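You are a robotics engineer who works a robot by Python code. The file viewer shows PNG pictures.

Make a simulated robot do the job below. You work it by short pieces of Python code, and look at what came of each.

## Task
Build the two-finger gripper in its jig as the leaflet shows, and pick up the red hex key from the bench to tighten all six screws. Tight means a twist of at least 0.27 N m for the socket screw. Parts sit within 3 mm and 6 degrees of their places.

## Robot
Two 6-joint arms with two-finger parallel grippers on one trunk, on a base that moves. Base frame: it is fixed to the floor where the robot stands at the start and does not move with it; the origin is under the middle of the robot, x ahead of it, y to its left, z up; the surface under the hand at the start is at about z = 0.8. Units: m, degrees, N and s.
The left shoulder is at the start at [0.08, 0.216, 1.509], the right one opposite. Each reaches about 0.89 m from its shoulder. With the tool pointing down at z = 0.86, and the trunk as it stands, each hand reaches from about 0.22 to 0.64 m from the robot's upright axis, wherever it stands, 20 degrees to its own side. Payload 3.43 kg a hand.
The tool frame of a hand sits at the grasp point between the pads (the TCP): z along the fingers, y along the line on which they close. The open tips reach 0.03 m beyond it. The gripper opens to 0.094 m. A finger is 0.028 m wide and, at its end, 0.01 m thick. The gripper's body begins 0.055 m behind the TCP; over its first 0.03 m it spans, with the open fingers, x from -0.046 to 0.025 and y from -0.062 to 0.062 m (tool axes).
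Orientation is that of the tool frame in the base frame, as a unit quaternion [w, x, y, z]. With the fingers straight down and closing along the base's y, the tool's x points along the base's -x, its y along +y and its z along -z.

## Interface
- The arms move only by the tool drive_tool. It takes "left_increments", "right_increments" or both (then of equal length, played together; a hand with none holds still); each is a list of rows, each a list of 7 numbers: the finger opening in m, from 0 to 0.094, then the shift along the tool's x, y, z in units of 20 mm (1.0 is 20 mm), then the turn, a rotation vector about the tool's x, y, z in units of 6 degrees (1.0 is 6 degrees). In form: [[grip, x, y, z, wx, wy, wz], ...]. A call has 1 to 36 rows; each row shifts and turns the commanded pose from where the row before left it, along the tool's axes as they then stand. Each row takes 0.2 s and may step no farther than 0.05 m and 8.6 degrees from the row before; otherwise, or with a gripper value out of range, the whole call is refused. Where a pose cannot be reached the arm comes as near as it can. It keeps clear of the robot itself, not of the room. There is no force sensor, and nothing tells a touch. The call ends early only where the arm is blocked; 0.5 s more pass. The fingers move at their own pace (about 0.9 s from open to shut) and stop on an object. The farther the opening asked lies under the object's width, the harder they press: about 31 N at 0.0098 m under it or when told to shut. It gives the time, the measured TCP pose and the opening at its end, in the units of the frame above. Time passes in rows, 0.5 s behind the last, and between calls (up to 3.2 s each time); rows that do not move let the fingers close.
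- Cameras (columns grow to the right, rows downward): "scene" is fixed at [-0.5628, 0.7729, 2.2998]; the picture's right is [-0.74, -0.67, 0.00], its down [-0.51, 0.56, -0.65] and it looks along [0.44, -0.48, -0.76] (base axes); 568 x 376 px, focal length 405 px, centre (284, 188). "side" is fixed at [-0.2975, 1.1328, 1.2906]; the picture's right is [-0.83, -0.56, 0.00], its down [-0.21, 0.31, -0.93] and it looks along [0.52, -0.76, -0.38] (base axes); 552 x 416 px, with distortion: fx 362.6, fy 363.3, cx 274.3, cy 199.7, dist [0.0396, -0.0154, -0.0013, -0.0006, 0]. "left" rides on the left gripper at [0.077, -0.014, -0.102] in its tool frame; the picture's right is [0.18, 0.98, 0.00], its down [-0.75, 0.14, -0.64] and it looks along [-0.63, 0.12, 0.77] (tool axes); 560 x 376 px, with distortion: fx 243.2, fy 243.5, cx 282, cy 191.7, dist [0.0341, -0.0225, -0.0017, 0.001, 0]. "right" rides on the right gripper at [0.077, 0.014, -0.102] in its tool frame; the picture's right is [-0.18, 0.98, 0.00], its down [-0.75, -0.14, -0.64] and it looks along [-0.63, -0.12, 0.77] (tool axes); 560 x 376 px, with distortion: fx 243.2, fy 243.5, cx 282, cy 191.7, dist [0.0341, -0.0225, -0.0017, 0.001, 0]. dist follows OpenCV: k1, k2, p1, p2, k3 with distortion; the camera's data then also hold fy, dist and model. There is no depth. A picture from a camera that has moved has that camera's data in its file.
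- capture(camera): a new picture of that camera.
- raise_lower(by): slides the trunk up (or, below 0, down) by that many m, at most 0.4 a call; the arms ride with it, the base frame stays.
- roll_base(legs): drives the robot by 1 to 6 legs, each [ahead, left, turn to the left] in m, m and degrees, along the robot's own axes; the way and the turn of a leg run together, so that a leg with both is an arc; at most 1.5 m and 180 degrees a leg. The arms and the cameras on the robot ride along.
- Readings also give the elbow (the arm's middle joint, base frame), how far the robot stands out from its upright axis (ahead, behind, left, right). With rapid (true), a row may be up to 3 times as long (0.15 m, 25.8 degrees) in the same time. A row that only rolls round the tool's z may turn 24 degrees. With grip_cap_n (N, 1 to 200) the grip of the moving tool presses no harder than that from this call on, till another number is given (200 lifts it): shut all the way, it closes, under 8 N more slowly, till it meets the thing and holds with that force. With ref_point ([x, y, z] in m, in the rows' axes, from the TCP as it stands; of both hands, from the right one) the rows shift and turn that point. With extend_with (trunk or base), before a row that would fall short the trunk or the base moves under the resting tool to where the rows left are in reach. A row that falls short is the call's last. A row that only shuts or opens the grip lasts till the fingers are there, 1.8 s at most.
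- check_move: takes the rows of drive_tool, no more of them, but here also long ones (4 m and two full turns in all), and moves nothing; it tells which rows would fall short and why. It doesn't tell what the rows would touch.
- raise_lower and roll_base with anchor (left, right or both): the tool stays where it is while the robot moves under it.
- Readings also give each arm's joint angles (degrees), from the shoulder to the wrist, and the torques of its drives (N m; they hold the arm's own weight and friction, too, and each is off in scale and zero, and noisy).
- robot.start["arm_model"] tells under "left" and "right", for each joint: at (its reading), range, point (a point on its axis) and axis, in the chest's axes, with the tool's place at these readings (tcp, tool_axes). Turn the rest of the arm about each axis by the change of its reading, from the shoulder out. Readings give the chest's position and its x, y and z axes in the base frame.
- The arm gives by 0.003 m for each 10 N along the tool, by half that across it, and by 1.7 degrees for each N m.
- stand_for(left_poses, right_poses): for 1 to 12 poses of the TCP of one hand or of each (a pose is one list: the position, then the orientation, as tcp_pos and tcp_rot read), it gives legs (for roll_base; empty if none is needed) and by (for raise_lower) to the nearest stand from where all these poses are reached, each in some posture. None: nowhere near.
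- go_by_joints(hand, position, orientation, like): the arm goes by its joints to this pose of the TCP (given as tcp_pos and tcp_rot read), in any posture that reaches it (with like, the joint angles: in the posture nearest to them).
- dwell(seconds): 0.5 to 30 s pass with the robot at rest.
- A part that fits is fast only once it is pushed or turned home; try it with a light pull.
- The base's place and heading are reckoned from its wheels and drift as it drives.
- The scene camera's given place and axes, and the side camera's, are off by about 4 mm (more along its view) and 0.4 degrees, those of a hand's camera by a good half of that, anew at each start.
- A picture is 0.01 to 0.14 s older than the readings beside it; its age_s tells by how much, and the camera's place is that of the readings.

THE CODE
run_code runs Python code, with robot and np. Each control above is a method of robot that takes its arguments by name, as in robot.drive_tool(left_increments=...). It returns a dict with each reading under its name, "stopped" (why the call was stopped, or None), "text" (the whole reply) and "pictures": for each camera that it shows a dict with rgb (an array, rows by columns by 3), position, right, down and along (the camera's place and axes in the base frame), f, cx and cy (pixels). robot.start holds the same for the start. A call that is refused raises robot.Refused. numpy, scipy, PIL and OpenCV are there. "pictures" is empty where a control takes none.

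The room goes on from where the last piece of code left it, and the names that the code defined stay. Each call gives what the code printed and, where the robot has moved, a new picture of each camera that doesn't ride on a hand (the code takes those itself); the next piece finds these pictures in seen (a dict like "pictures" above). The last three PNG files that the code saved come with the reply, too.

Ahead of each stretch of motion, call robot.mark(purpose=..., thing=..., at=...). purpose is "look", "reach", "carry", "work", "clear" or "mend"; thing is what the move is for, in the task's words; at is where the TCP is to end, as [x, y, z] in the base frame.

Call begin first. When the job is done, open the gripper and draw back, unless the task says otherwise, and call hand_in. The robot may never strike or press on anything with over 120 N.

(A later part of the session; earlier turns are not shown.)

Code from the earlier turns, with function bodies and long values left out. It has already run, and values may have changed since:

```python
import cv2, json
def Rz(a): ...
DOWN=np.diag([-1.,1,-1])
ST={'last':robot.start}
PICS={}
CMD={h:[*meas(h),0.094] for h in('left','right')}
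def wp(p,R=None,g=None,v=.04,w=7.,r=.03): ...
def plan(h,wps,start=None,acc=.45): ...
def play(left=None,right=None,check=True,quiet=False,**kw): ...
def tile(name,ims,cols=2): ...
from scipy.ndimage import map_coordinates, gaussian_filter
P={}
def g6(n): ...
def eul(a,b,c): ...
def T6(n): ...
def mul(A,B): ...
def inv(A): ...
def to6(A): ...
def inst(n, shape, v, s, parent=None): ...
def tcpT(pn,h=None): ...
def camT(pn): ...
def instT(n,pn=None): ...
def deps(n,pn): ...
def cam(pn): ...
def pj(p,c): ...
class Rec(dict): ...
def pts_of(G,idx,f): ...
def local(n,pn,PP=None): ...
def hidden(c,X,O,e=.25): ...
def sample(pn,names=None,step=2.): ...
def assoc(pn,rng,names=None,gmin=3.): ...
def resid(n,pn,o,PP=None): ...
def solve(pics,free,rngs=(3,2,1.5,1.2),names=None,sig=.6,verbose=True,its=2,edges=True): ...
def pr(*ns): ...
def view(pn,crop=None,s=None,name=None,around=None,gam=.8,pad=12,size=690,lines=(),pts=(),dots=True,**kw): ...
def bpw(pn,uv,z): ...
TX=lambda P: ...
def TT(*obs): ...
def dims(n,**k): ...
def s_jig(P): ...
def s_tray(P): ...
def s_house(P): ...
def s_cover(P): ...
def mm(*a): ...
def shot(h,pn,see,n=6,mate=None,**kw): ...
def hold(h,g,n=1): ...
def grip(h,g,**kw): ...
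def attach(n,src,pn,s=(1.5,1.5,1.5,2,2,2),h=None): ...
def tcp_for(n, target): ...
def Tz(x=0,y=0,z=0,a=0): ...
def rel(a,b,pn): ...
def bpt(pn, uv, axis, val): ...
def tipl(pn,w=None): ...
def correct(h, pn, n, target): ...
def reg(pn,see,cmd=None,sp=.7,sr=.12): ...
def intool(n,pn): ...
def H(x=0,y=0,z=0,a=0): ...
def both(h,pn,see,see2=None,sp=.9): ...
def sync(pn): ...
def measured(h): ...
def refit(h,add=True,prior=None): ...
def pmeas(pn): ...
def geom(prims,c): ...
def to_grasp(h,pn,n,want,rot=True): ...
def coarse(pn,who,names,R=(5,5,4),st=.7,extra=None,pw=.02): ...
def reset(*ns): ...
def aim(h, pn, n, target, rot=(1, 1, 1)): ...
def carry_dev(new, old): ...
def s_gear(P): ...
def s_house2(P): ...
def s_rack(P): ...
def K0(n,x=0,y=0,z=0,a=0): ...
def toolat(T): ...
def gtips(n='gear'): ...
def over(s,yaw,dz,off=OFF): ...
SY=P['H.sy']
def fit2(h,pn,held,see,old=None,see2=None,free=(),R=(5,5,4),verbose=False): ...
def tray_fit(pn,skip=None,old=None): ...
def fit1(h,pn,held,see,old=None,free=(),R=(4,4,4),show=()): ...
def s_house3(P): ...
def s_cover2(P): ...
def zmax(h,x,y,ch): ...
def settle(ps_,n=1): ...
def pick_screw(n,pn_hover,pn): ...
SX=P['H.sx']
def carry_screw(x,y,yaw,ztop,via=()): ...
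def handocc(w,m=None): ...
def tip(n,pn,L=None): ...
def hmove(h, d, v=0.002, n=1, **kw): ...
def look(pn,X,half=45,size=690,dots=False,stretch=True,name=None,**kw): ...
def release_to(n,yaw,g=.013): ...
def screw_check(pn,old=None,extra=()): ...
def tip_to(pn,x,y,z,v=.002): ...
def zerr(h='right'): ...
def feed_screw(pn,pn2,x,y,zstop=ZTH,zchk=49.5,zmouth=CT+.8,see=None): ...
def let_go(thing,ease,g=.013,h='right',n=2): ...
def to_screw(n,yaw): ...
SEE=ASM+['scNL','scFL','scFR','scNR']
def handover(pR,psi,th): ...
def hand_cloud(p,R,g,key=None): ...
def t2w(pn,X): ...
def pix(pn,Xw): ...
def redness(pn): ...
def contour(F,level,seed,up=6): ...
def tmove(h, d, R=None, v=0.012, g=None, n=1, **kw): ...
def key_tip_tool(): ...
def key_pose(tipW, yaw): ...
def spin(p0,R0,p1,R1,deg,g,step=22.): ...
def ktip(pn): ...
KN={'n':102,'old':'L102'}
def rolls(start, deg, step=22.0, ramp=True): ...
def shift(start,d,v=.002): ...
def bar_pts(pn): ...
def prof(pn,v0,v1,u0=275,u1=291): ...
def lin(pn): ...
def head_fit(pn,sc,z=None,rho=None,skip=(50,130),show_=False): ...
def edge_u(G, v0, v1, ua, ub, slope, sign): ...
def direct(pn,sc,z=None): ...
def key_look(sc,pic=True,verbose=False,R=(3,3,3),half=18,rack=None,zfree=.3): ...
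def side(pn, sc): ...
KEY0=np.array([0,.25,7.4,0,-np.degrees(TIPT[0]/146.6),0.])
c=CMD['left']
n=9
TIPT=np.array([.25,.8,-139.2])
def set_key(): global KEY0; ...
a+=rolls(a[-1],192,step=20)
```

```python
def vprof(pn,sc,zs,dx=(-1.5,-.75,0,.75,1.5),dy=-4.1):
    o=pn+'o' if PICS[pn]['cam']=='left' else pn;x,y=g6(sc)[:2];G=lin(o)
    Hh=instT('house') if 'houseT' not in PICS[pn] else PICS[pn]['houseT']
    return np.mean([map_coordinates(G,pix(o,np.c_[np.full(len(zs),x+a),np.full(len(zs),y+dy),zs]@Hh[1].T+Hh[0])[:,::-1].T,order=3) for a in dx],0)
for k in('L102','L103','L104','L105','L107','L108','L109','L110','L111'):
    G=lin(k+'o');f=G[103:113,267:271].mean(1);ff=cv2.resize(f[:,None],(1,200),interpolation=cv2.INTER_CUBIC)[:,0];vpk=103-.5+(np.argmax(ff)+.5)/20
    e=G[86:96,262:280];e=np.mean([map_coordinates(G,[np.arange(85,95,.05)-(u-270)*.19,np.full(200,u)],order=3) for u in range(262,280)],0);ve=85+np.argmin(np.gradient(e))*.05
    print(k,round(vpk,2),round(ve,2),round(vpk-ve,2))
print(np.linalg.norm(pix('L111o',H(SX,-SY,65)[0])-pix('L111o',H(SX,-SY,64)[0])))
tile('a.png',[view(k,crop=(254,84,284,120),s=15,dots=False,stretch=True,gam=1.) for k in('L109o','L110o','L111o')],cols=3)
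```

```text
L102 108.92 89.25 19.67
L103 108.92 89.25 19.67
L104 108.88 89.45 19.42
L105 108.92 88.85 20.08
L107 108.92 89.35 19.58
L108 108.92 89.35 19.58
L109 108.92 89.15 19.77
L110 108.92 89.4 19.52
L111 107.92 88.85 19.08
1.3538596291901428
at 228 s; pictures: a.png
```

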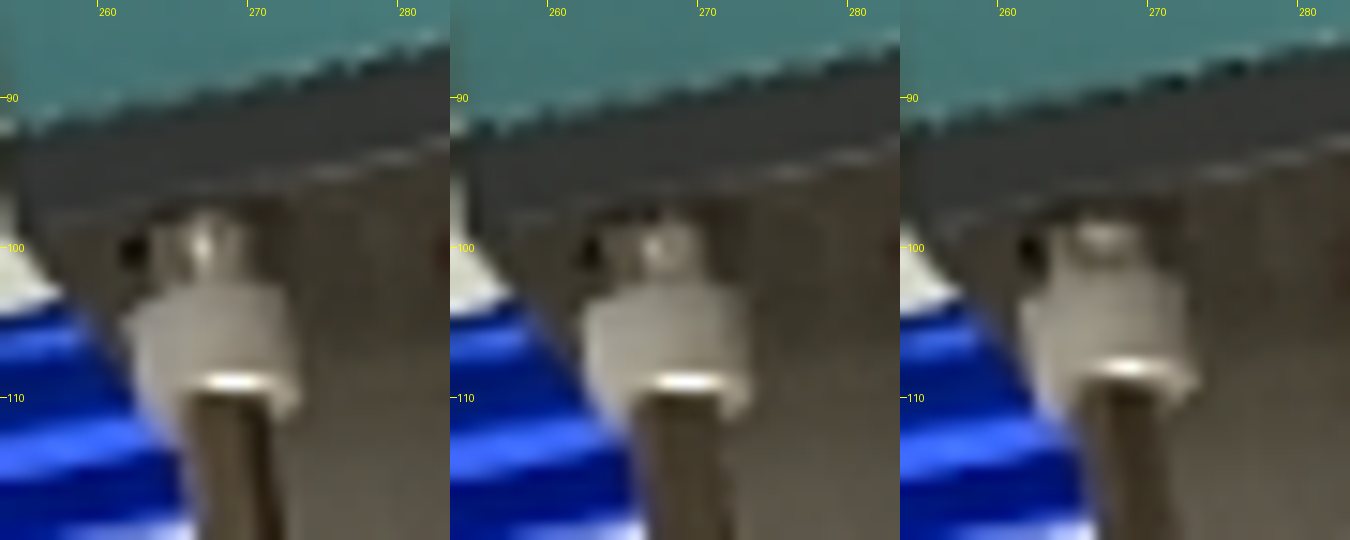

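```python
import time
def est(pn,sc):
    # tip against the socket: x from the side view, y from the top view; the key gives mainly along the tool's y
    dd,cc=direct(pn,sc);s=side(pn,sc);yt=(tcpT(pn)[1]@DOWN)[:,1];ok=abs(s[1]-8.35)<.6 and abs(s[2]-4.3)<.7 and abs(s[0]-dd[0])<1.6
    k=(s[0]-dd[0])*yt[0]*.5/(yt[0]**2*.5+.03) if ok else 0.
    return dd+k*yt*[1,1,0],TIPT[:2]+[0,k],ok
def back_out(dxy,dz,deg=303):
    a=shift(CMD['left'],[dxy[0],dxy[1],dz],v=.002);return settle(a+rolls(a[-1],-deg,step=23.5),0)
TURN={'scFR':230.}
play(left=back_out([-.8,.2],6.6),quiet=True)
t0=time.time();d=key_look('scFR');print(est(KN['old'],'scFR'),time.time()-t0)
```

```text
L112 model [-0.46  1.    0.54] direct [-0.28  0.42  0.54] side (np.float64(0.11), np.float64(8.3), np.float64(4.3)) | screw z 64.28 tip-cmd [ 0.02  0.78 -1.44] house [ 0.14 -0.39  0.33] sc 0.67 0.65 J7 136.1 T7 -0.09 w 0.0158
(array([0.0878, 0.4679, 0.5359]), array([0.25  , 0.4331]), np.True_) 8.447371482849121
at 232 s; pictures: scene, side, a.png
```

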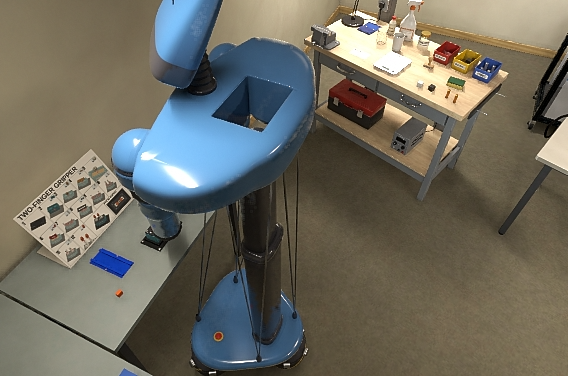

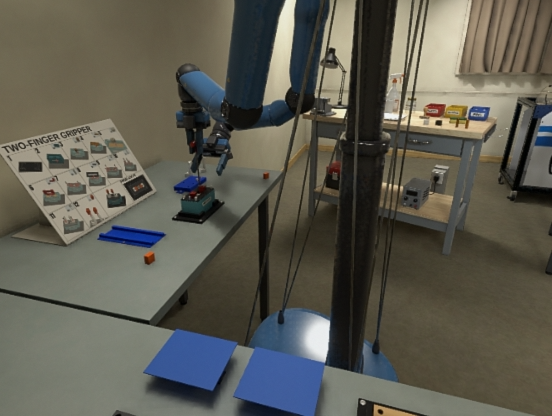

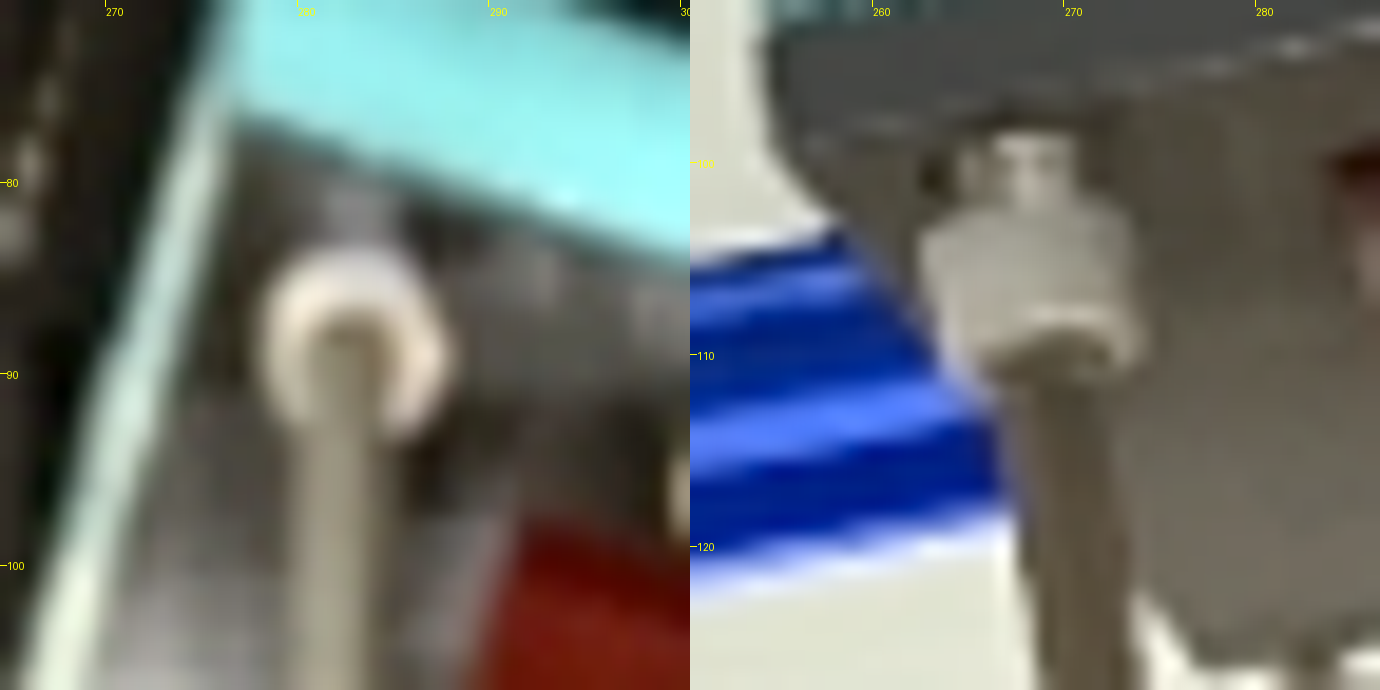

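```python
d,e,ok=est(KN['old'],'scFR')
c=CMD['left'];Rh=instT('house')[1]
a=plan('left',[wp(c[0]+Rh@mm(-d[0],-d[1],-.5),v=.0005,r=0),wp(c[0]+Rh@mm(-d[0],-d[1],-2.6),v=.0008,r=0),wp(c[0]+Rh@mm(-d[0],-d[1],-4.9),v=.0012)]);print(len(a))
play(left=a,quiet=True)
d=key_look('scFR');print(ST['last']['left_joint torques'])
```

```text
7
L113 model [-1.76  0.25 -0.77] direct [-1.45 -0.07 -0.77] side (np.float64(-0.65), np.float64(8.4), np.float64(4.3)) | screw z 64.35 tip-cmd [-1.1   0.53  2.22] house [ 0.28 -0.34  0.24] sc 0.68 0.65 J7 136.1 T7 -0.02 w 0.0158
[-0.86, 9.63, -0.2, 5.0, 0.03, 0.39, -0.02]
at 234 s; pictures: scene, side, a.png
```

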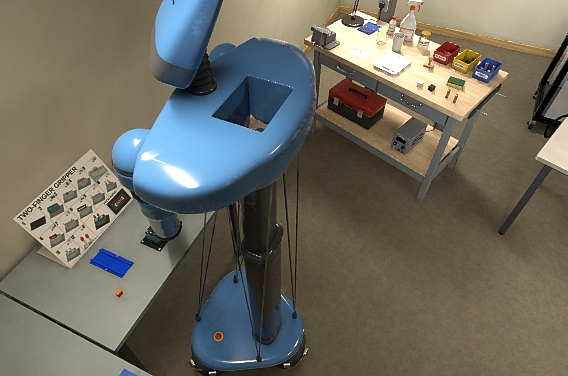

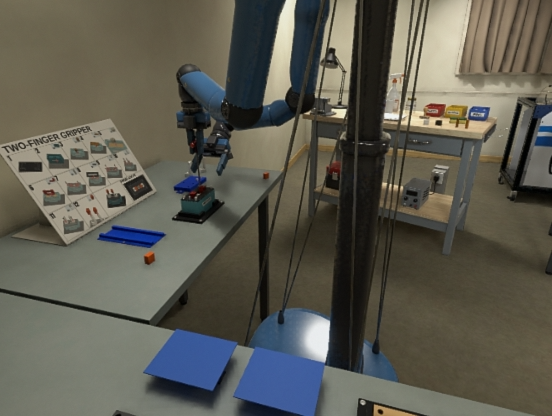

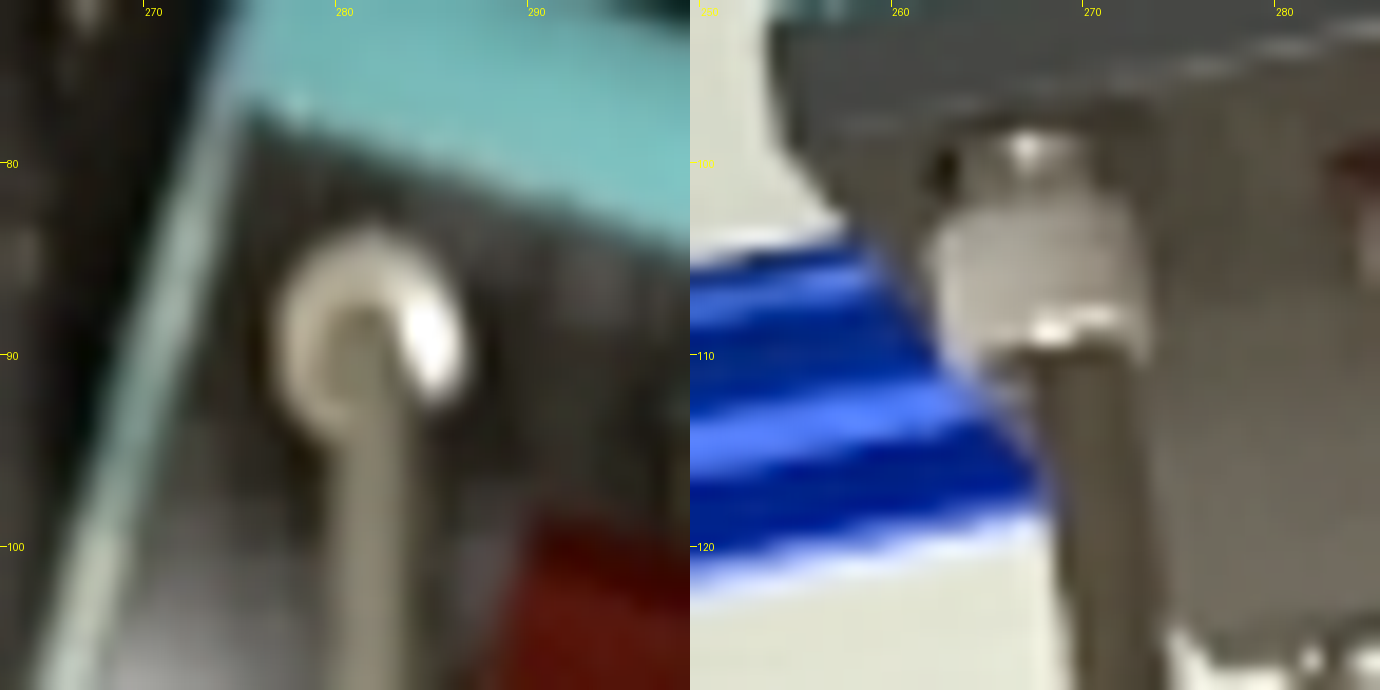

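```python
c=CMD['left'];n=4
a=[[c[0]+Rh@mm(.6,0,.3)*min(1,(i+1)/2),c[1]@Rz(6.*(i+1)),0] for i in range(n)]
play(left=a,quiet=True);print(ST['last']['left_joint torques'])
d=key_look('scFR')
```

```text
[-0.04, 8.74, 0.06, 5.27, -0.02, 0.19, -0.01]
L114 model [-0.78  0.2  -1.02] direct [-0.53 -1.04 -1.02] side (np.float64(-0.67), np.float64(8.4), np.float64(4.0)) | screw z 64.39 tip-cmd [-0.82  0.03  1.7 ] house [ 0.4  -0.46  0.18] sc 0.65 0.65 J7 112.1 T7 -0.01 w 0.0158
at 235 s; pictures: scene, side, a.png
```

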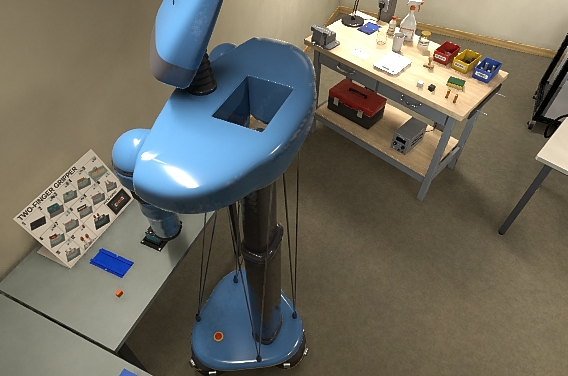

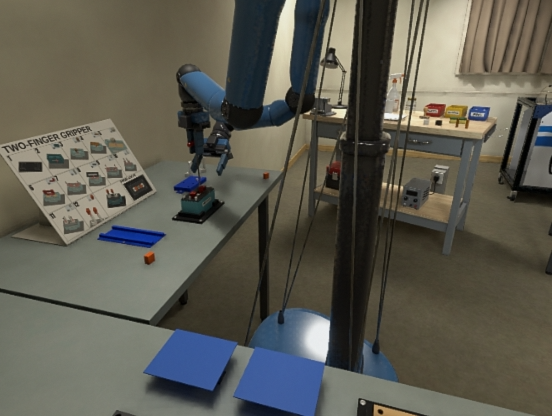

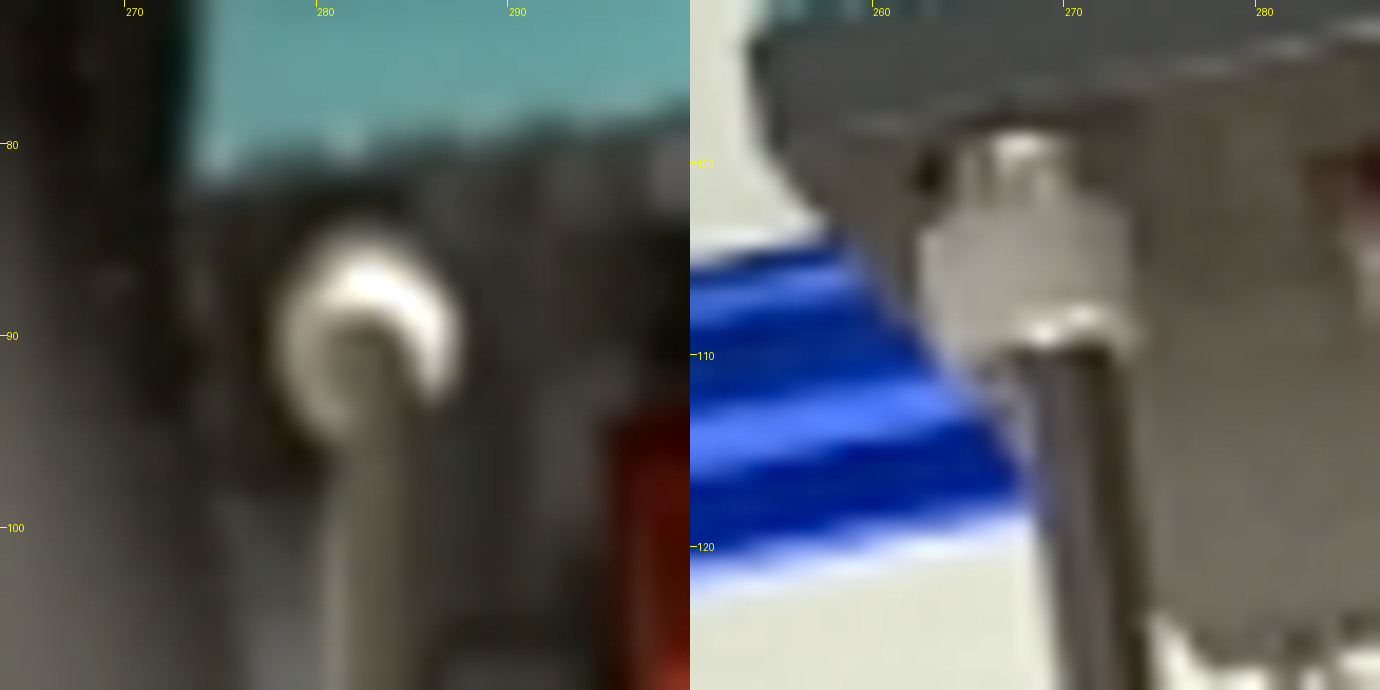

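```python
def bar_end(pn):
    a=PICS[pn]['rgb'].astype(np.float32);out=[]
    for ang in(-60,-30,0,30,60):
        n=np.array([np.sin(np.radians(ang)),-np.cos(np.radians(ang))]);t=np.arange(8,20,.1);q=np.array([295,131.])+t[:,None]*n
        f=np.array([map_coordinates(a[...,c],[q[:,1],q[:,0]],order=3) for c in range(3)]);g=np.linalg.norm(np.gradient(f,axis=1),axis=0);out.append(round(t[np.argmax(g)],1))
    return out
for k in('L100','L101','L102','L104','L105','L107','L108','L109','L110','L111','L112','L113','L114'):print(k,bar_end(k))
tile('a.png',[view(k,crop=(262,76,318,146),s=8,dots=False) for k in('L104','L112','L114')],cols=3)
```

```text
L100 [np.float64(13.2), np.float64(14.3), np.float64(14.1), np.float64(14.7), np.float64(14.1)]
L101 [np.float64(17.2), np.float64(14.2), np.float64(14.2), np.float64(14.6), np.float64(14.1)]
L102 [np.float64(13.5), np.float64(14.3), np.float64(15.6), np.float64(15.6), np.float64(13.2)]
L104 [np.float64(13.5), np.float64(14.4), np.float64(15.5), np.float64(15.6), np.float64(14.9)]
L105 [np.float64(13.7), np.float64(14.2), np.float64(15.3), np.float64(15.7), np.float64(16.7)]
L107 [np.float64(13.7), np.float64(13.5), np.float64(15.3), np.float64(15.7), np.float64(13.8)]
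L108 [np.float64(13.7), np.float64(14.2), np.float64(14.9), np.float64(15.7), np.float64(19.1)]
L109 [np.float64(13.7), np.float64(14.3), np.float64(14.9), np.float64(15.6), np.float64(18.5)]
L110 [np.float64(17.1), np.float64(13.7), np.float64(14.5), np.float64(14.9), np.float64(13.8)]
L111 [np.float64(13.2), np.float64(14.8), np.float64(15.4), np.float64(15.7), np.float64(17.3)]
L112 [np.float64(13.4), np.float64(14.3), np.float64(18.8), np.float64(15.5), np.float64(14.6)]
L113 [np.float64(13.5), np.float64(14.4), np.float64(15.5), np.float64(15.7), np.float64(14.6)]
L114 [np.float64(13.6), np.float64(14.4), np.float64(15.4), np.float64(15.7), np.float64(14.5)]
at 235 s; pictures: a.png
```

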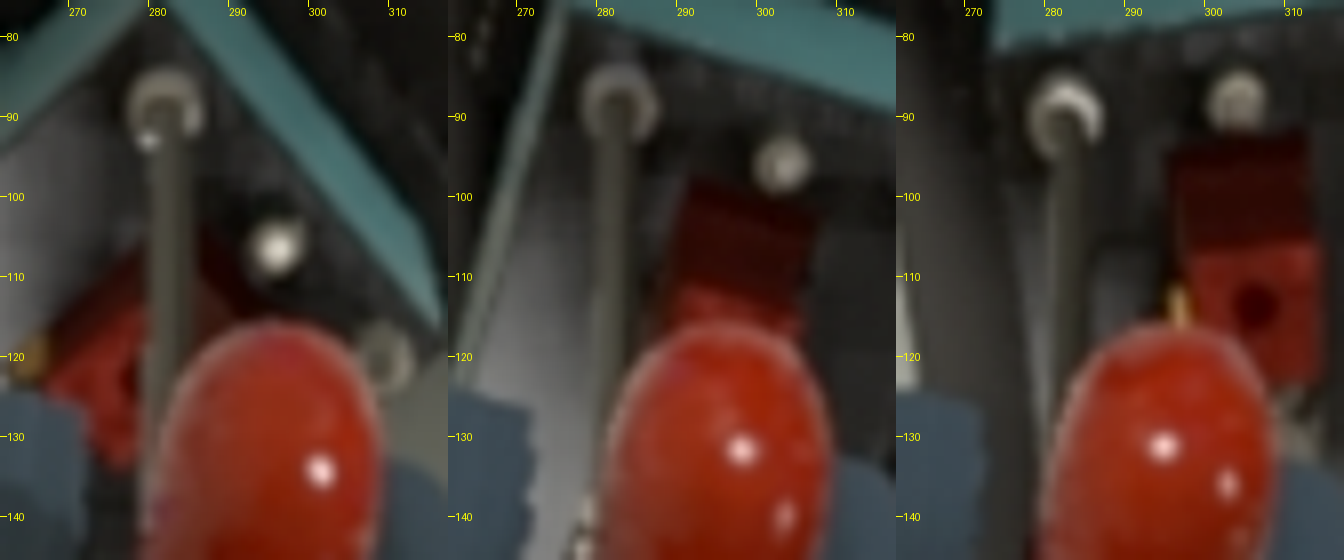

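```python
def cmd_tip(sc):
    # commanded tip against the screw's top, house axes
    c=CMD['left'];Hh=instT('house');return Hh[1].T@(c[0]*1e3+c[1]@DOWN@TIPT-Hh[0])-g6(sc)[:3]
print(cmd_tip('scFR'))
z=cmd_tip('scFR')[2]
a=shift(CMD['left'],[0,0,3.2-z],v=.002);a+=rolls(a[-1],-24,step=24);a+=shift(a[-1],[0,0,-2.0],v=.0008)
play(left=settle(a),quiet=True)
d=key_look('scFR');print(est(KN['old'],'scFR'),cmd_tip('scFR'))
```

```text
[ 0.037   0.1707 -2.7187]
L115 model [0.08 1.08 0.76] direct [0.22 0.33 0.76] side (np.float64(-0.24), np.float64(8.4), np.float64(4.3)) | screw z 64.2 tip-cmd [-0.12  1.09 -0.6 ] house [ 0.11 -0.57  0.26] sc 0.68 0.65 J7 136.1 T7 -0.03 w 0.0158
(array([-0.2138,  0.2746,  0.7624]), array([0.25  , 1.2334]), np.True_) [ 0.183  -0.0072  1.3628]
at 237 s; pictures: scene, side, a.png
```

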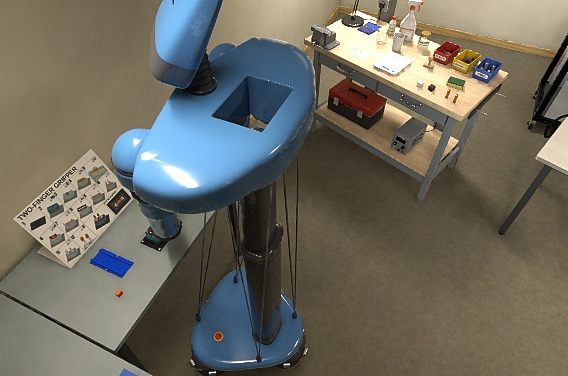

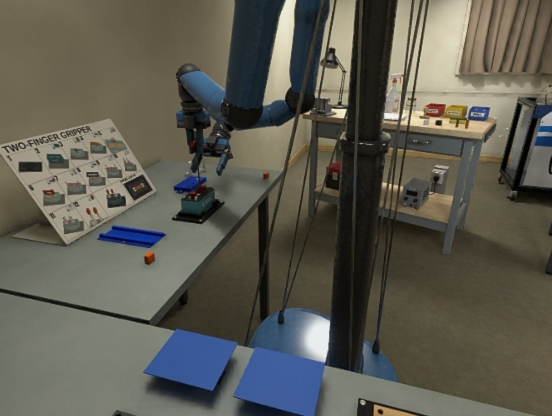

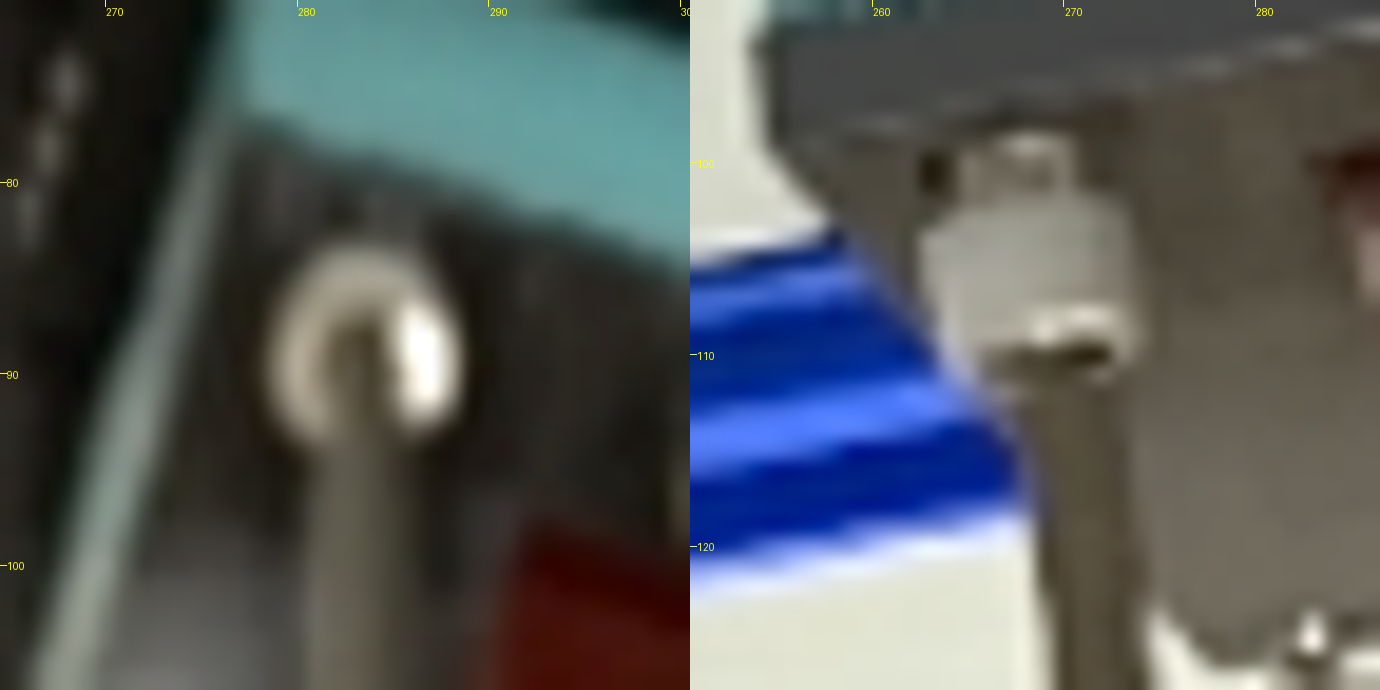

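```python
hmove('left',[.25,-.1,-3.0],v=.0007,n=0,quiet=True);print(ST['last']['left_joint torques'])
d=key_look('scFR');print(est(KN['old'],'scFR'),cmd_tip('scFR'))
```

```text
[-0.02, 10.55, 0.0, 5.51, 0.24, 0.13, -0.07]
L116 model [ 0.7   0.89 -0.6 ] direct [ 0.59  0.31 -0.6 ] side (np.float64(0.27), np.float64(8.4), np.float64(4.3)) | screw z 64.29 tip-cmd [0.23 1.08 1.12] house [-0.01 -0.52  0.37] sc 0.67 0.65 J7 136.1 T7 -0.07 w 0.0158
(array([ 0.2883,  0.2763, -0.5979]), array([0.25  , 1.1019]), np.True_) [ 0.4583 -0.1891 -1.7154]
at 238 s; pictures: scene, side, a.png
```

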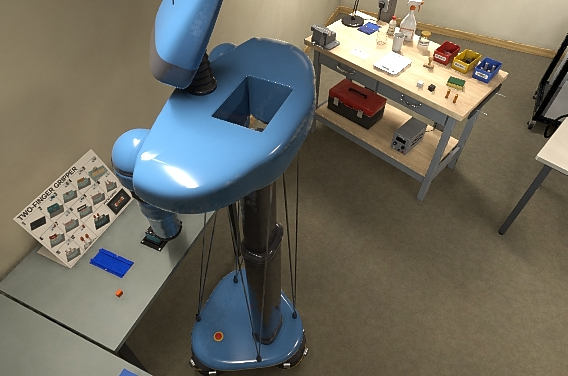

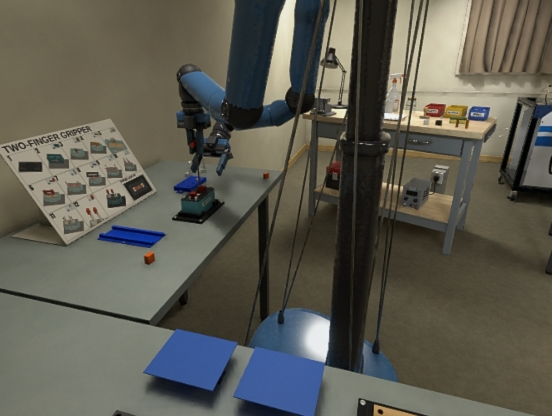

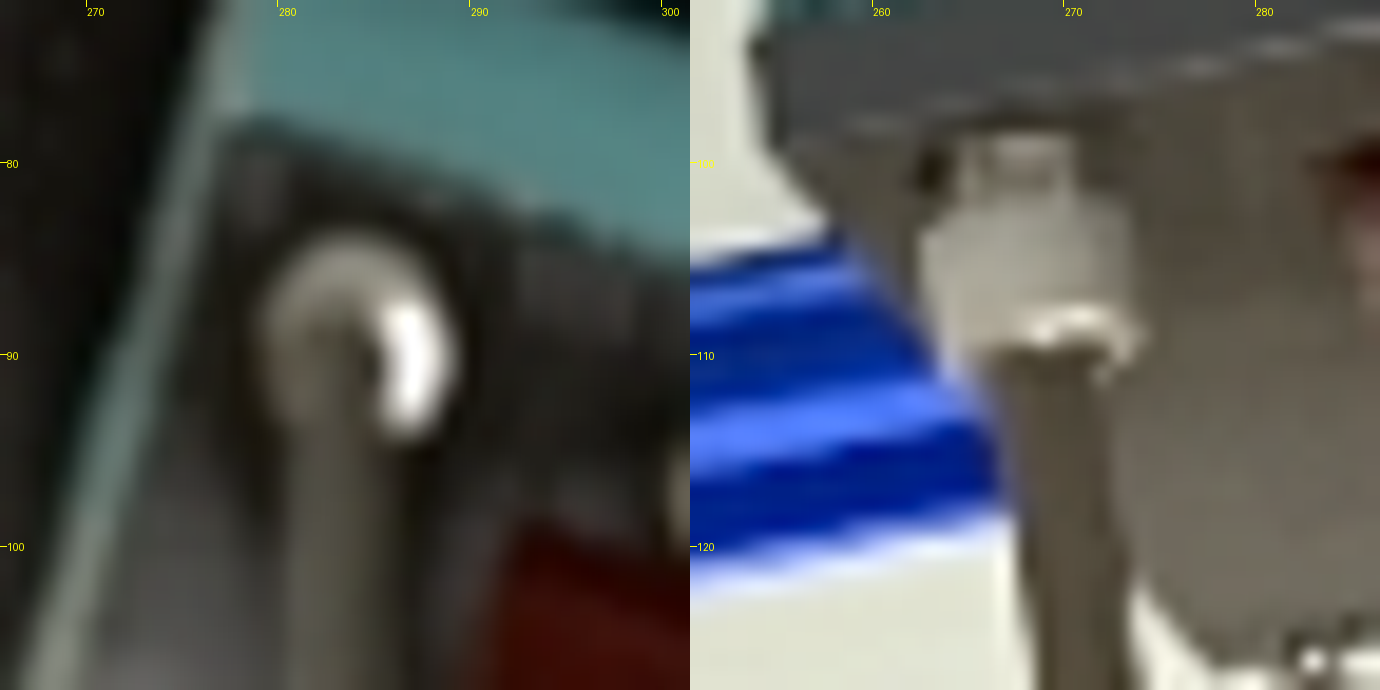

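```python
c=CMD['left'];n=9
a=[[c[0]+mm(-.15*(i+1)/n,-.2*(i+1)/n,-1.5*(i+1)/n),c[1]@Rz(8.*(i+1)),0] for i in range(n)]
play(left=a,quiet=True);print(ST['last']['left_joint torques'])
d=key_look('scFR');print(est(KN['old'],'scFR'),cmd_tip('scFR'))
```

```text
[-0.37, 11.07, -0.07, 6.05, -0.26, 0.35, -0.06]
L117 model [ 0.07 -0.45 -3.13] direct [-0.7  -0.9  -3.13] side (np.float64(0.19), np.float64(8.4), np.float64(4.0)) | screw z 64.23 tip-cmd [-0.58 -0.23 -0.02] house [ 0.31 -0.07  0.46] sc 0.67 0.65 J7 64.2 T7 -0.06 w 0.0158
(array([-0.0345, -2.3337, -3.1286]), array([ 0.25  , -0.7822]), np.True_) [ 0.6459 -0.222  -3.1121]
at 240 s; pictures: scene, side, a.png
```

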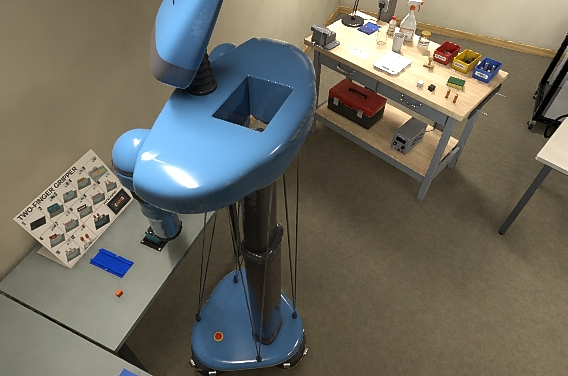

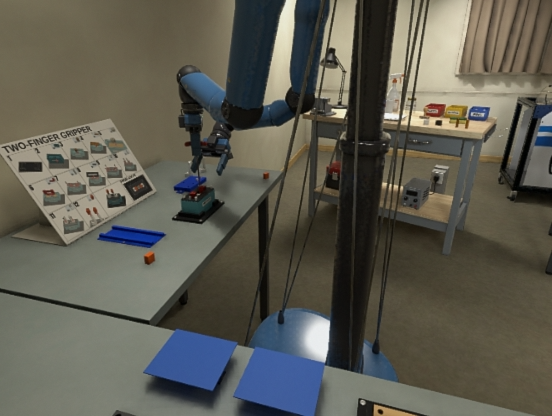

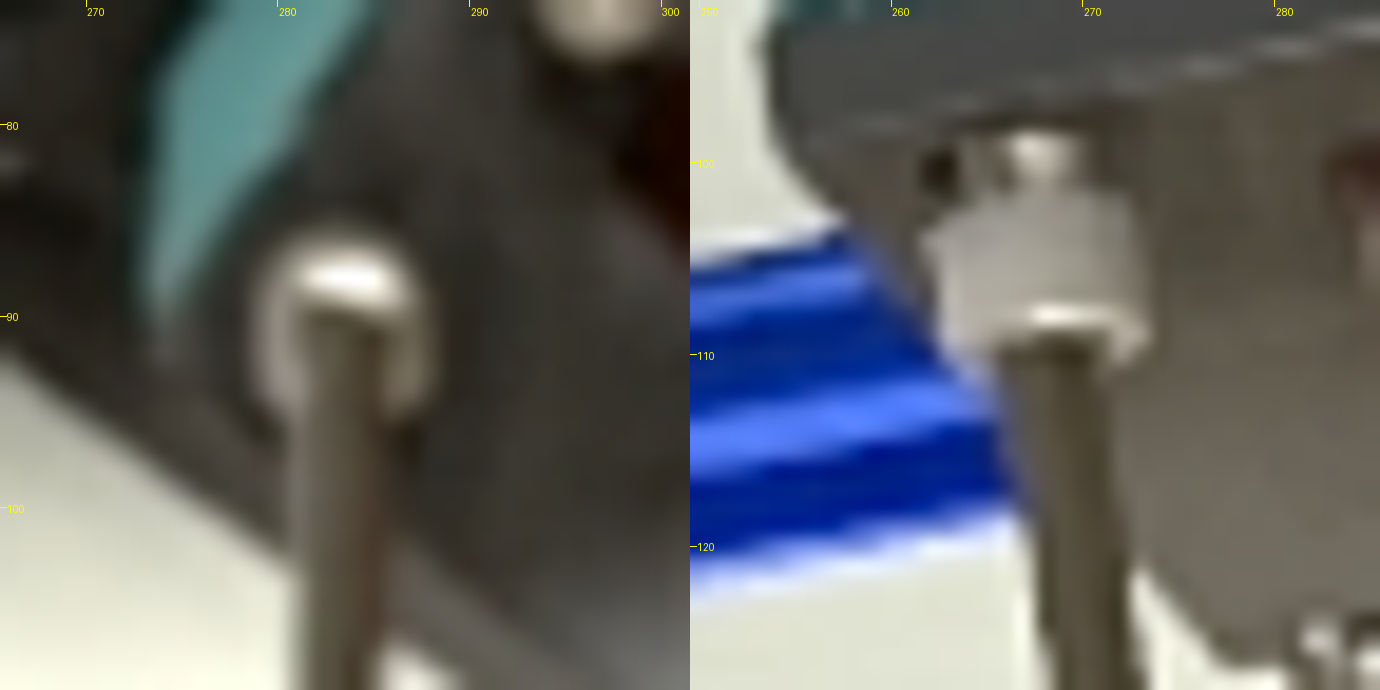

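```python
def J7(): return ST['last']['left_joint angles'][6]
def cmd_axis(sc):
    c=CMD['left'];Hh=instT('house');return Hh[1].T@(c[0]*1e3+c[1]@DOWN@[0,0,TIPT[2]]-Hh[0])-g6(sc)[:3]
BIAS={'xy':np.array([-.1,.55])}   # actual minus commanded tip, free air
def stroke_rows(sc,deg,start=None,z=-2.6):
    ax=cmd_axis(sc);d=[-ax[0]-BIAS['xy'][0],-ax[1]-BIAS['xy'][1],z-ax[2]]
    c=CMD['left'];p=c[0]+instT('house')[1]@mm(d)
    first=min(8.,deg);a=[[p,c[1]@Rz(first),0]]
    if deg>first:
        n=int(np.ceil((deg-first)/23.5+.4));w=np.ones(n);w[-1]=.6 if n>1 else 1;a+=[[p,a[0][1]@Rz(x),0] for x in np.cumsum(w)/w.sum()*(deg-first)]
    return a
def rewind_rows(start,zc,back=315,dxy=(0,0)):
    # zc: commanded tip height over the head at the start
    a=shift(start,[0,0,3.1-zc],v=.0022);a+=rolls(a[-1],-back,step=23.8);a+=shift(a[-1],[dxy[0],dxy[1],-2.0],v=.0008);return a
def hover_look(sc,**kw):
    key_look(sc,**kw);d,e,ok=est(KN['old'],sc);d=d-[.2,.15,-.6];print('   aim error',d.round(2),'e',e.round(2),ok);return d
deg=J7()+167
a=stroke_rows('scFR',deg);a+=rewind_rows(a[-1],-2.6+.5,dxy=(.6,.2))
play(left=a,quiet=True);TURN['scFR']+=deg+30
d=hover_look('scFR',zfree=1.)
```

```text
L118 model [ 0.77 -0.58 -0.29] direct [ 0.67 -0.84 -0.29] side (np.float64(0.74), np.float64(8.4), np.float64(4.4)) | screw z 64.29 tip-cmd [ 0.48 -0.42 -0.78] house [-0.04 -0.26  0.38] sc 0.68 0.65 J7 147.7 T7 -0.03 w 0.0158
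   aim error [ 0.54 -0.97  0.31] e [0.25 0.73] True
at 247 s; pictures: scene, side, a.png
```

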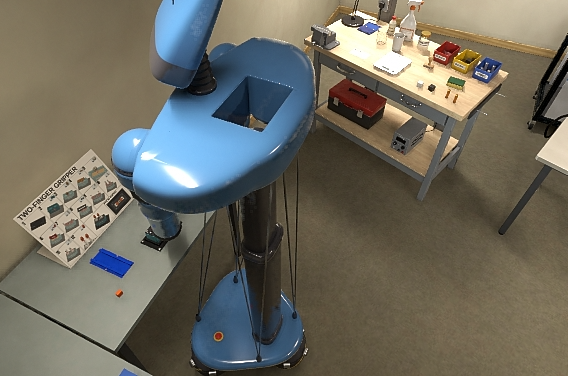

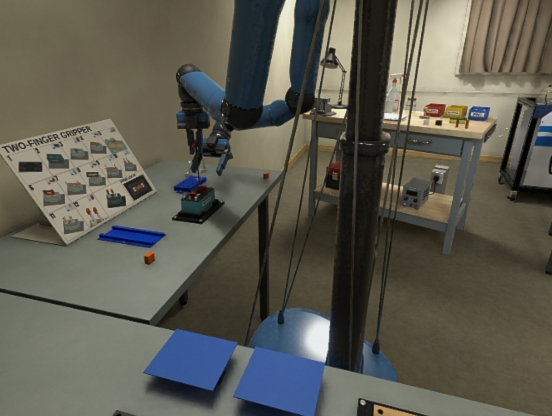

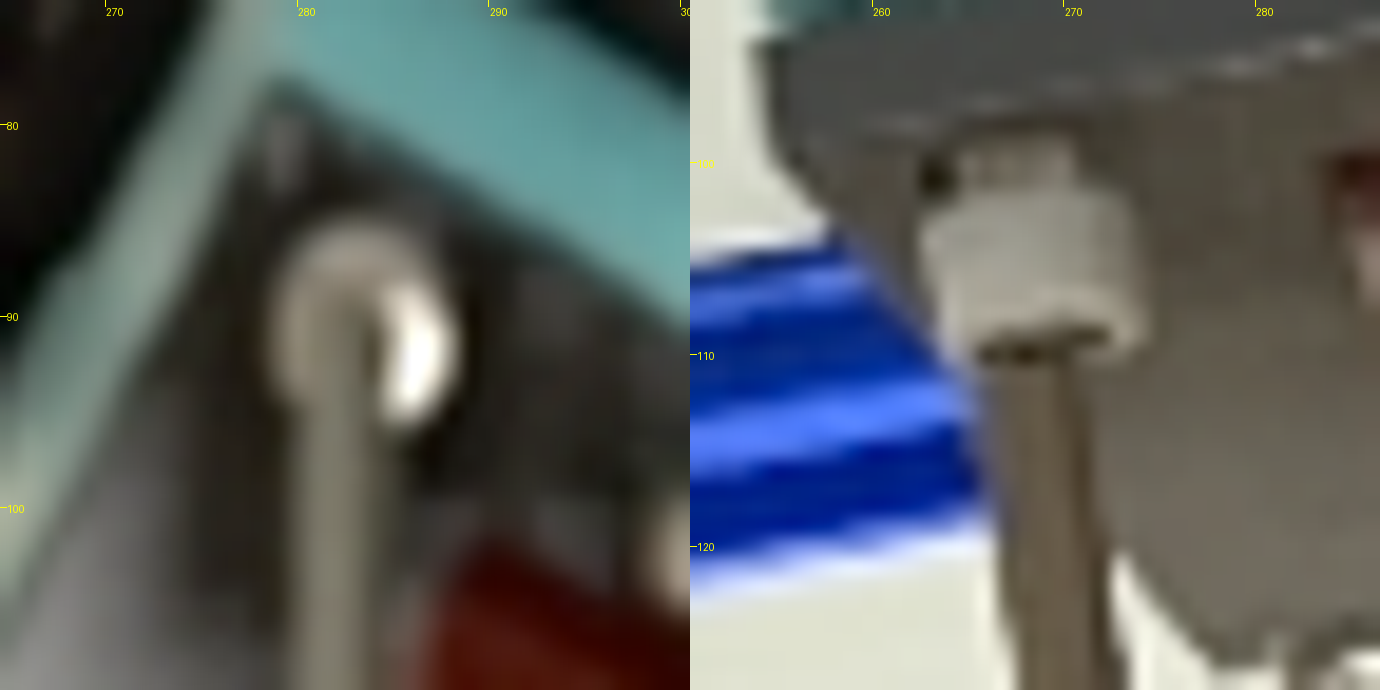

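```python
def gauge(pn,sc,zs=np.arange(59.5,66.5,.04),z0=None,plot=False,Hh=None):
    # height of the head's top from its outline in the side view: lower rim (near half) and the top rim's ends
    o=pn+'o';p=PICS[o]
    if 'FS' not in p:
        a=gaussian_filter(p['rgb'].astype(np.float32).mean(2),.5);p['FS']=np.gradient(a)
    gy,gx=p['FS'];Hh=Hh or instT('house');x,y=g6(sc)[:2];C=(camT(o)[0]-Hh[0])@Hh[1];a0=np.arctan2(C[1]-y,C[0]-x)
    def curve(z,th,r=4.1):
        X=lambda t:pix(o,np.c_[x+r*np.cos(t),y+r*np.sin(t),np.full(len(t),z)]@Hh[1].T+Hh[0]);u=X(th);t=X(th+.01)-u;t/=np.linalg.norm(t,axis=1)[:,None];return u,np.c_[t[:,1],-t[:,0]]
    th=a0+np.radians(np.r_[-75:-34:5,35:76:5]);th2=a0+np.pi+np.radians(np.r_[-75:-39:5,40:76:5]);S=[]
    for z in zs:
        u,n=curve(z-5,th);n*=np.sign(n[:,1])[:,None];s1=(map_coordinates(gx,u[:,::-1].T,order=1)*n[:,0]+map_coordinates(gy,u[:,::-1].T,order=1)*n[:,1]).mean()
        u,n=curve(z,th2);n*=np.sign(n[:,1])[:,None];s2=-(map_coordinates(gx,u[:,::-1].T,order=1)*n[:,0]+map_coordinates(gy,u[:,::-1].T,order=1)*n[:,1]).mean()
        S.append((s1,s2))
    S=np.array(S);return zs[S[:,0].argmax()].round(2),zs[S[:,1].argmax()].round(2),zs[S.sum(1).argmax()].round(2)
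for k in('L102','L103','L104','L107','L108','L109','L110','L111','L112','L113','L114','L115','L116','L117','L118'):print(k,np.array(gauge(k,'scFR')),np.array(gauge(k,'scNR')))
tile('a.png',[view(k,crop=(254,84,284,120),s=15,dots=False,stretch=True,gam=1.) for k in('L108o','L115o','L118o')],cols=3)
```

```text
L102 [65.26 65.22 65.26] [65.26 60.82 64.98]
L103 [65.26 65.22 65.26] [65.22 60.9  64.98]
L104 [65.26 65.42 65.3 ] [65.22 60.86 64.98]
L107 [65.1  64.18 64.98] [65.14 60.58 64.9 ]
L108 [65.18 65.02 65.14] [65.14 60.78 64.9 ]
L109 [65.02 65.54 65.18] [65.1  64.74 64.86]
L110 [64.98 64.7  64.86] [65.18 60.7  64.98]
L111 [64.58 64.14 64.38] [65.22 64.78 64.94]
L112 [64.5  65.34 64.5 ] [65.14 60.66 64.94]
L113 [64.54 63.18 64.34] [65.06 60.58 64.86]
L114 [64.42 63.14 64.18] [65.1  60.5  64.94]
L115 [64.5  63.26 64.46] [65.14 60.62 64.86]
L116 [64.58 64.34 64.5 ] [65.22 60.9  64.9 ]
L117 [64.3  63.7  64.14] [65.18 60.66 64.98]
L118 [63.86 62.38 63.74] [65.14 60.7  64.98]
at 247 s; pictures: a.png
```

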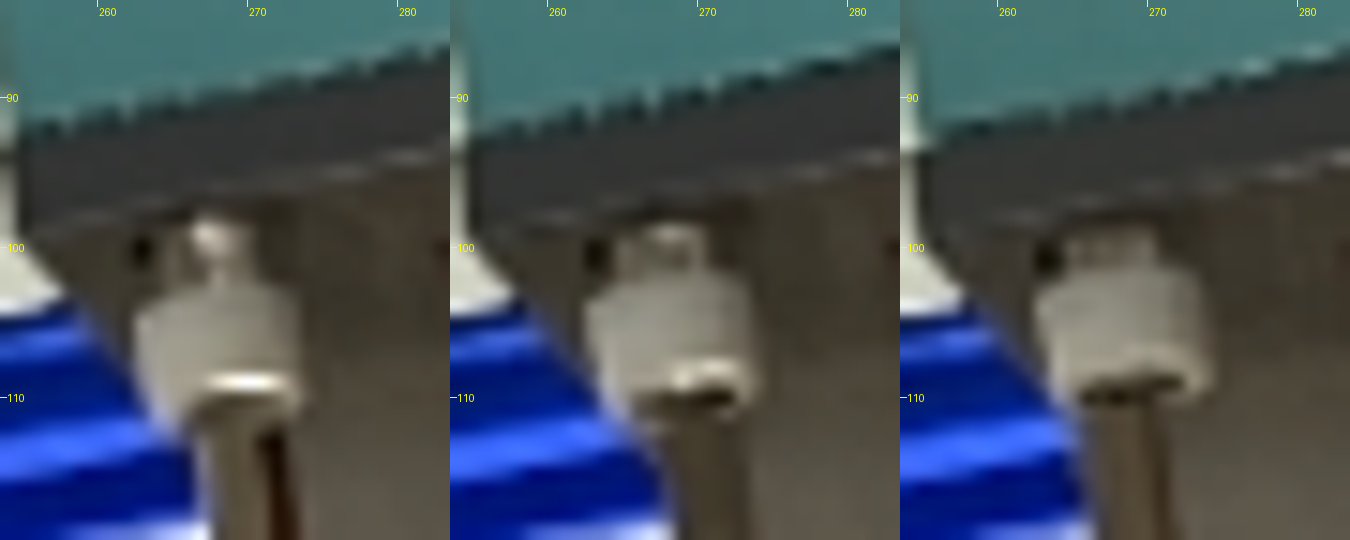

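```python
ZG={'scFR':63.86}
def key_look(sc,pic=True,verbose=False,R=(3,3,3),half=18,rack=None,zexp=None):
    KN['n']+=1;pn='L%d'%KN['n'];old=KN['old'];set_key()
    ps=both('left',pn,SEE+['key'],sp=1.3)
    same=KN.get('obs_same',True)
    if same:
        for k in 'xyzabc':P[pn+'o.'+k]=P[old+'o.'+k]
    fix=['house','jig','cover']
    a=coarse(pn,pn,fix+['rackL','rackR'],R=R,st=.6);b=coarse(pn+'o',pn+'o',fix,R=(1.5,1.5,1.5) if same else (3,3,3),st=.5)
    solve(ps,ps+['house'],rngs=(2,),names=fix,verbose=False)
    solve(ps,ps+['house']+list(rack or[]),rngs=(2,1.5,1.2),names=[s for s in SEE if s!=sc],verbose=verbose)
    KN['old']=pn;KN['obs_same']=True;r=ST['last'];PICS[pn]['houseT']=instT('house')
    zexp=ZG.get(sc,65.16) if zexp is None else zexp
    g=gauge(pn,sc,zs=np.arange(zexp-.8,zexp+.8,.04))[0];ZG[sc]=g;P[sc+'.z']=g-.3
    dd,cc=direct(pn,sc);c=PICS[pn]['cmd'];et=t2w(pn,TIPT)-(c[0]*1e3+c[1]@DOWN@TIPT)
    print(pn,'direct',dd.round(2),'side',np.array(side(pn,sc)),'| gauge',g,'exp',round(zexp,2),'tip-cmd',et.round(2),'house',g6('house')[[0,1,3]].round(2),'J7',r['left_joint angles'][6],'T',np.array(r['left_joint torques'])[[1,3,6]],'w',r['left_gripper_width'])
    if pic:
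        X=instT(sc)[0];tile('a.png',[look(pn,X,half=half,dots=pic==2),look(pn+'o',X,half=half,dots=pic==2)])
    return dd
inst('scFR','screw',[SX,-SY,63.56,0,0,0],[.2,.2,.3,0,0,0],'house')
print(direct('L118','scFR')[0],est('L118','scFR'))
for k,z in(('L108',64.88),('L109',64.8),('L110',64.7),('L112',64.2),('L113',64.2),('L115',64.2),('L116',64.2),('L117',64.05)):
    P['scFR.z']=z;print(k,direct(k,'scFR')[0].round(2),np.array(side(k,'scFR')),est(k,'scFR')[0].round(2))
P['scFR.z']=63.56
```

```text
[ 0.7886 -1.0037  0.4458] (array([ 0.7524, -1.016 ,  0.4458]), array([0.25  , 0.8382]), np.True_)
L108 [-0.34 -0.36  1.1 ] [-0.12  8.4   4.3 ] [-0.14 -0.48  1.1 ]
L109 [ 0.23 -0.37 -0.61] [0.25 8.2  4.4 ] [ 0.25 -0.38 -0.61]
L110 [ 0.08 -0.04 -3.66] [0.23 8.4  4.4 ] [ 0.16  0.25 -3.66]
L112 [-0.27  0.38  0.62] [0.13 8.4  4.3 ] [0.11 0.43 0.62]
L113 [-1.44 -0.13 -0.62] [-0.66  8.4   4.3 ] [-0.7  -0.04 -0.62]
L115 [0.26 0.29 0.78] [-0.34  8.4   4.3 ] [-0.31  0.22  0.78]
L116 [ 0.65  0.25 -0.51] [0.22 8.4  4.3 ] [ 0.24  0.2  -0.51]
L117 [-0.71 -0.92 -2.99] [0.17 8.4  4.  ] [-0.05 -2.34 -2.99]
at 247 s; pictures: none, as the robot has not moved
```

```python
def hover_look(sc,**kw):
    key_look(sc,**kw);d,e,ok=est(KN['old'],sc);d=d-[.2,0,-.4];print('   aim error',d.round(2),'e',e.round(2),ok);return d
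def insert_rows(d,deg=64,start=None):
    c=start or CMD['left'];Rh=instT('house')[1];zl=min(0,-(d[2]-.9))
    a=plan('left',[wp(c[0]+Rh@mm(-d[0],-d[1],zl),v=.0005 if np.hypot(d[0],d[1])>-zl*.6 else .0008,r=0),wp(c[0]+Rh@mm(-d[0],-d[1],-d[2]-1.3),v=.00075)],start=c)
    c=a[-1];n=int(np.ceil(deg/8.));a+=[[c[0]+mm(0,0,-1.6*(i+1)/n),c[1]@Rz(deg*(i+1)/n),0] for i in range(n)];return a
d=np.array([.55,-1.0,.9])
play(left=insert_rows(d),quiet=True)
dd=key_look('scFR',zexp=ZG['scFR']-.1)
```

```text
L119 direct [-0.59  0.07 -0.04] side [0.45 8.4  4.5 ] | gauge 63.6 exp 63.76 tip-cmd [ 0.11 -0.62  2.24] house [0.37 0.09 0.34] J7 83.6 T [ 7.62  4.3  -0.05] w 0.0158
at 250 s; pictures: scene, side, a.png
```

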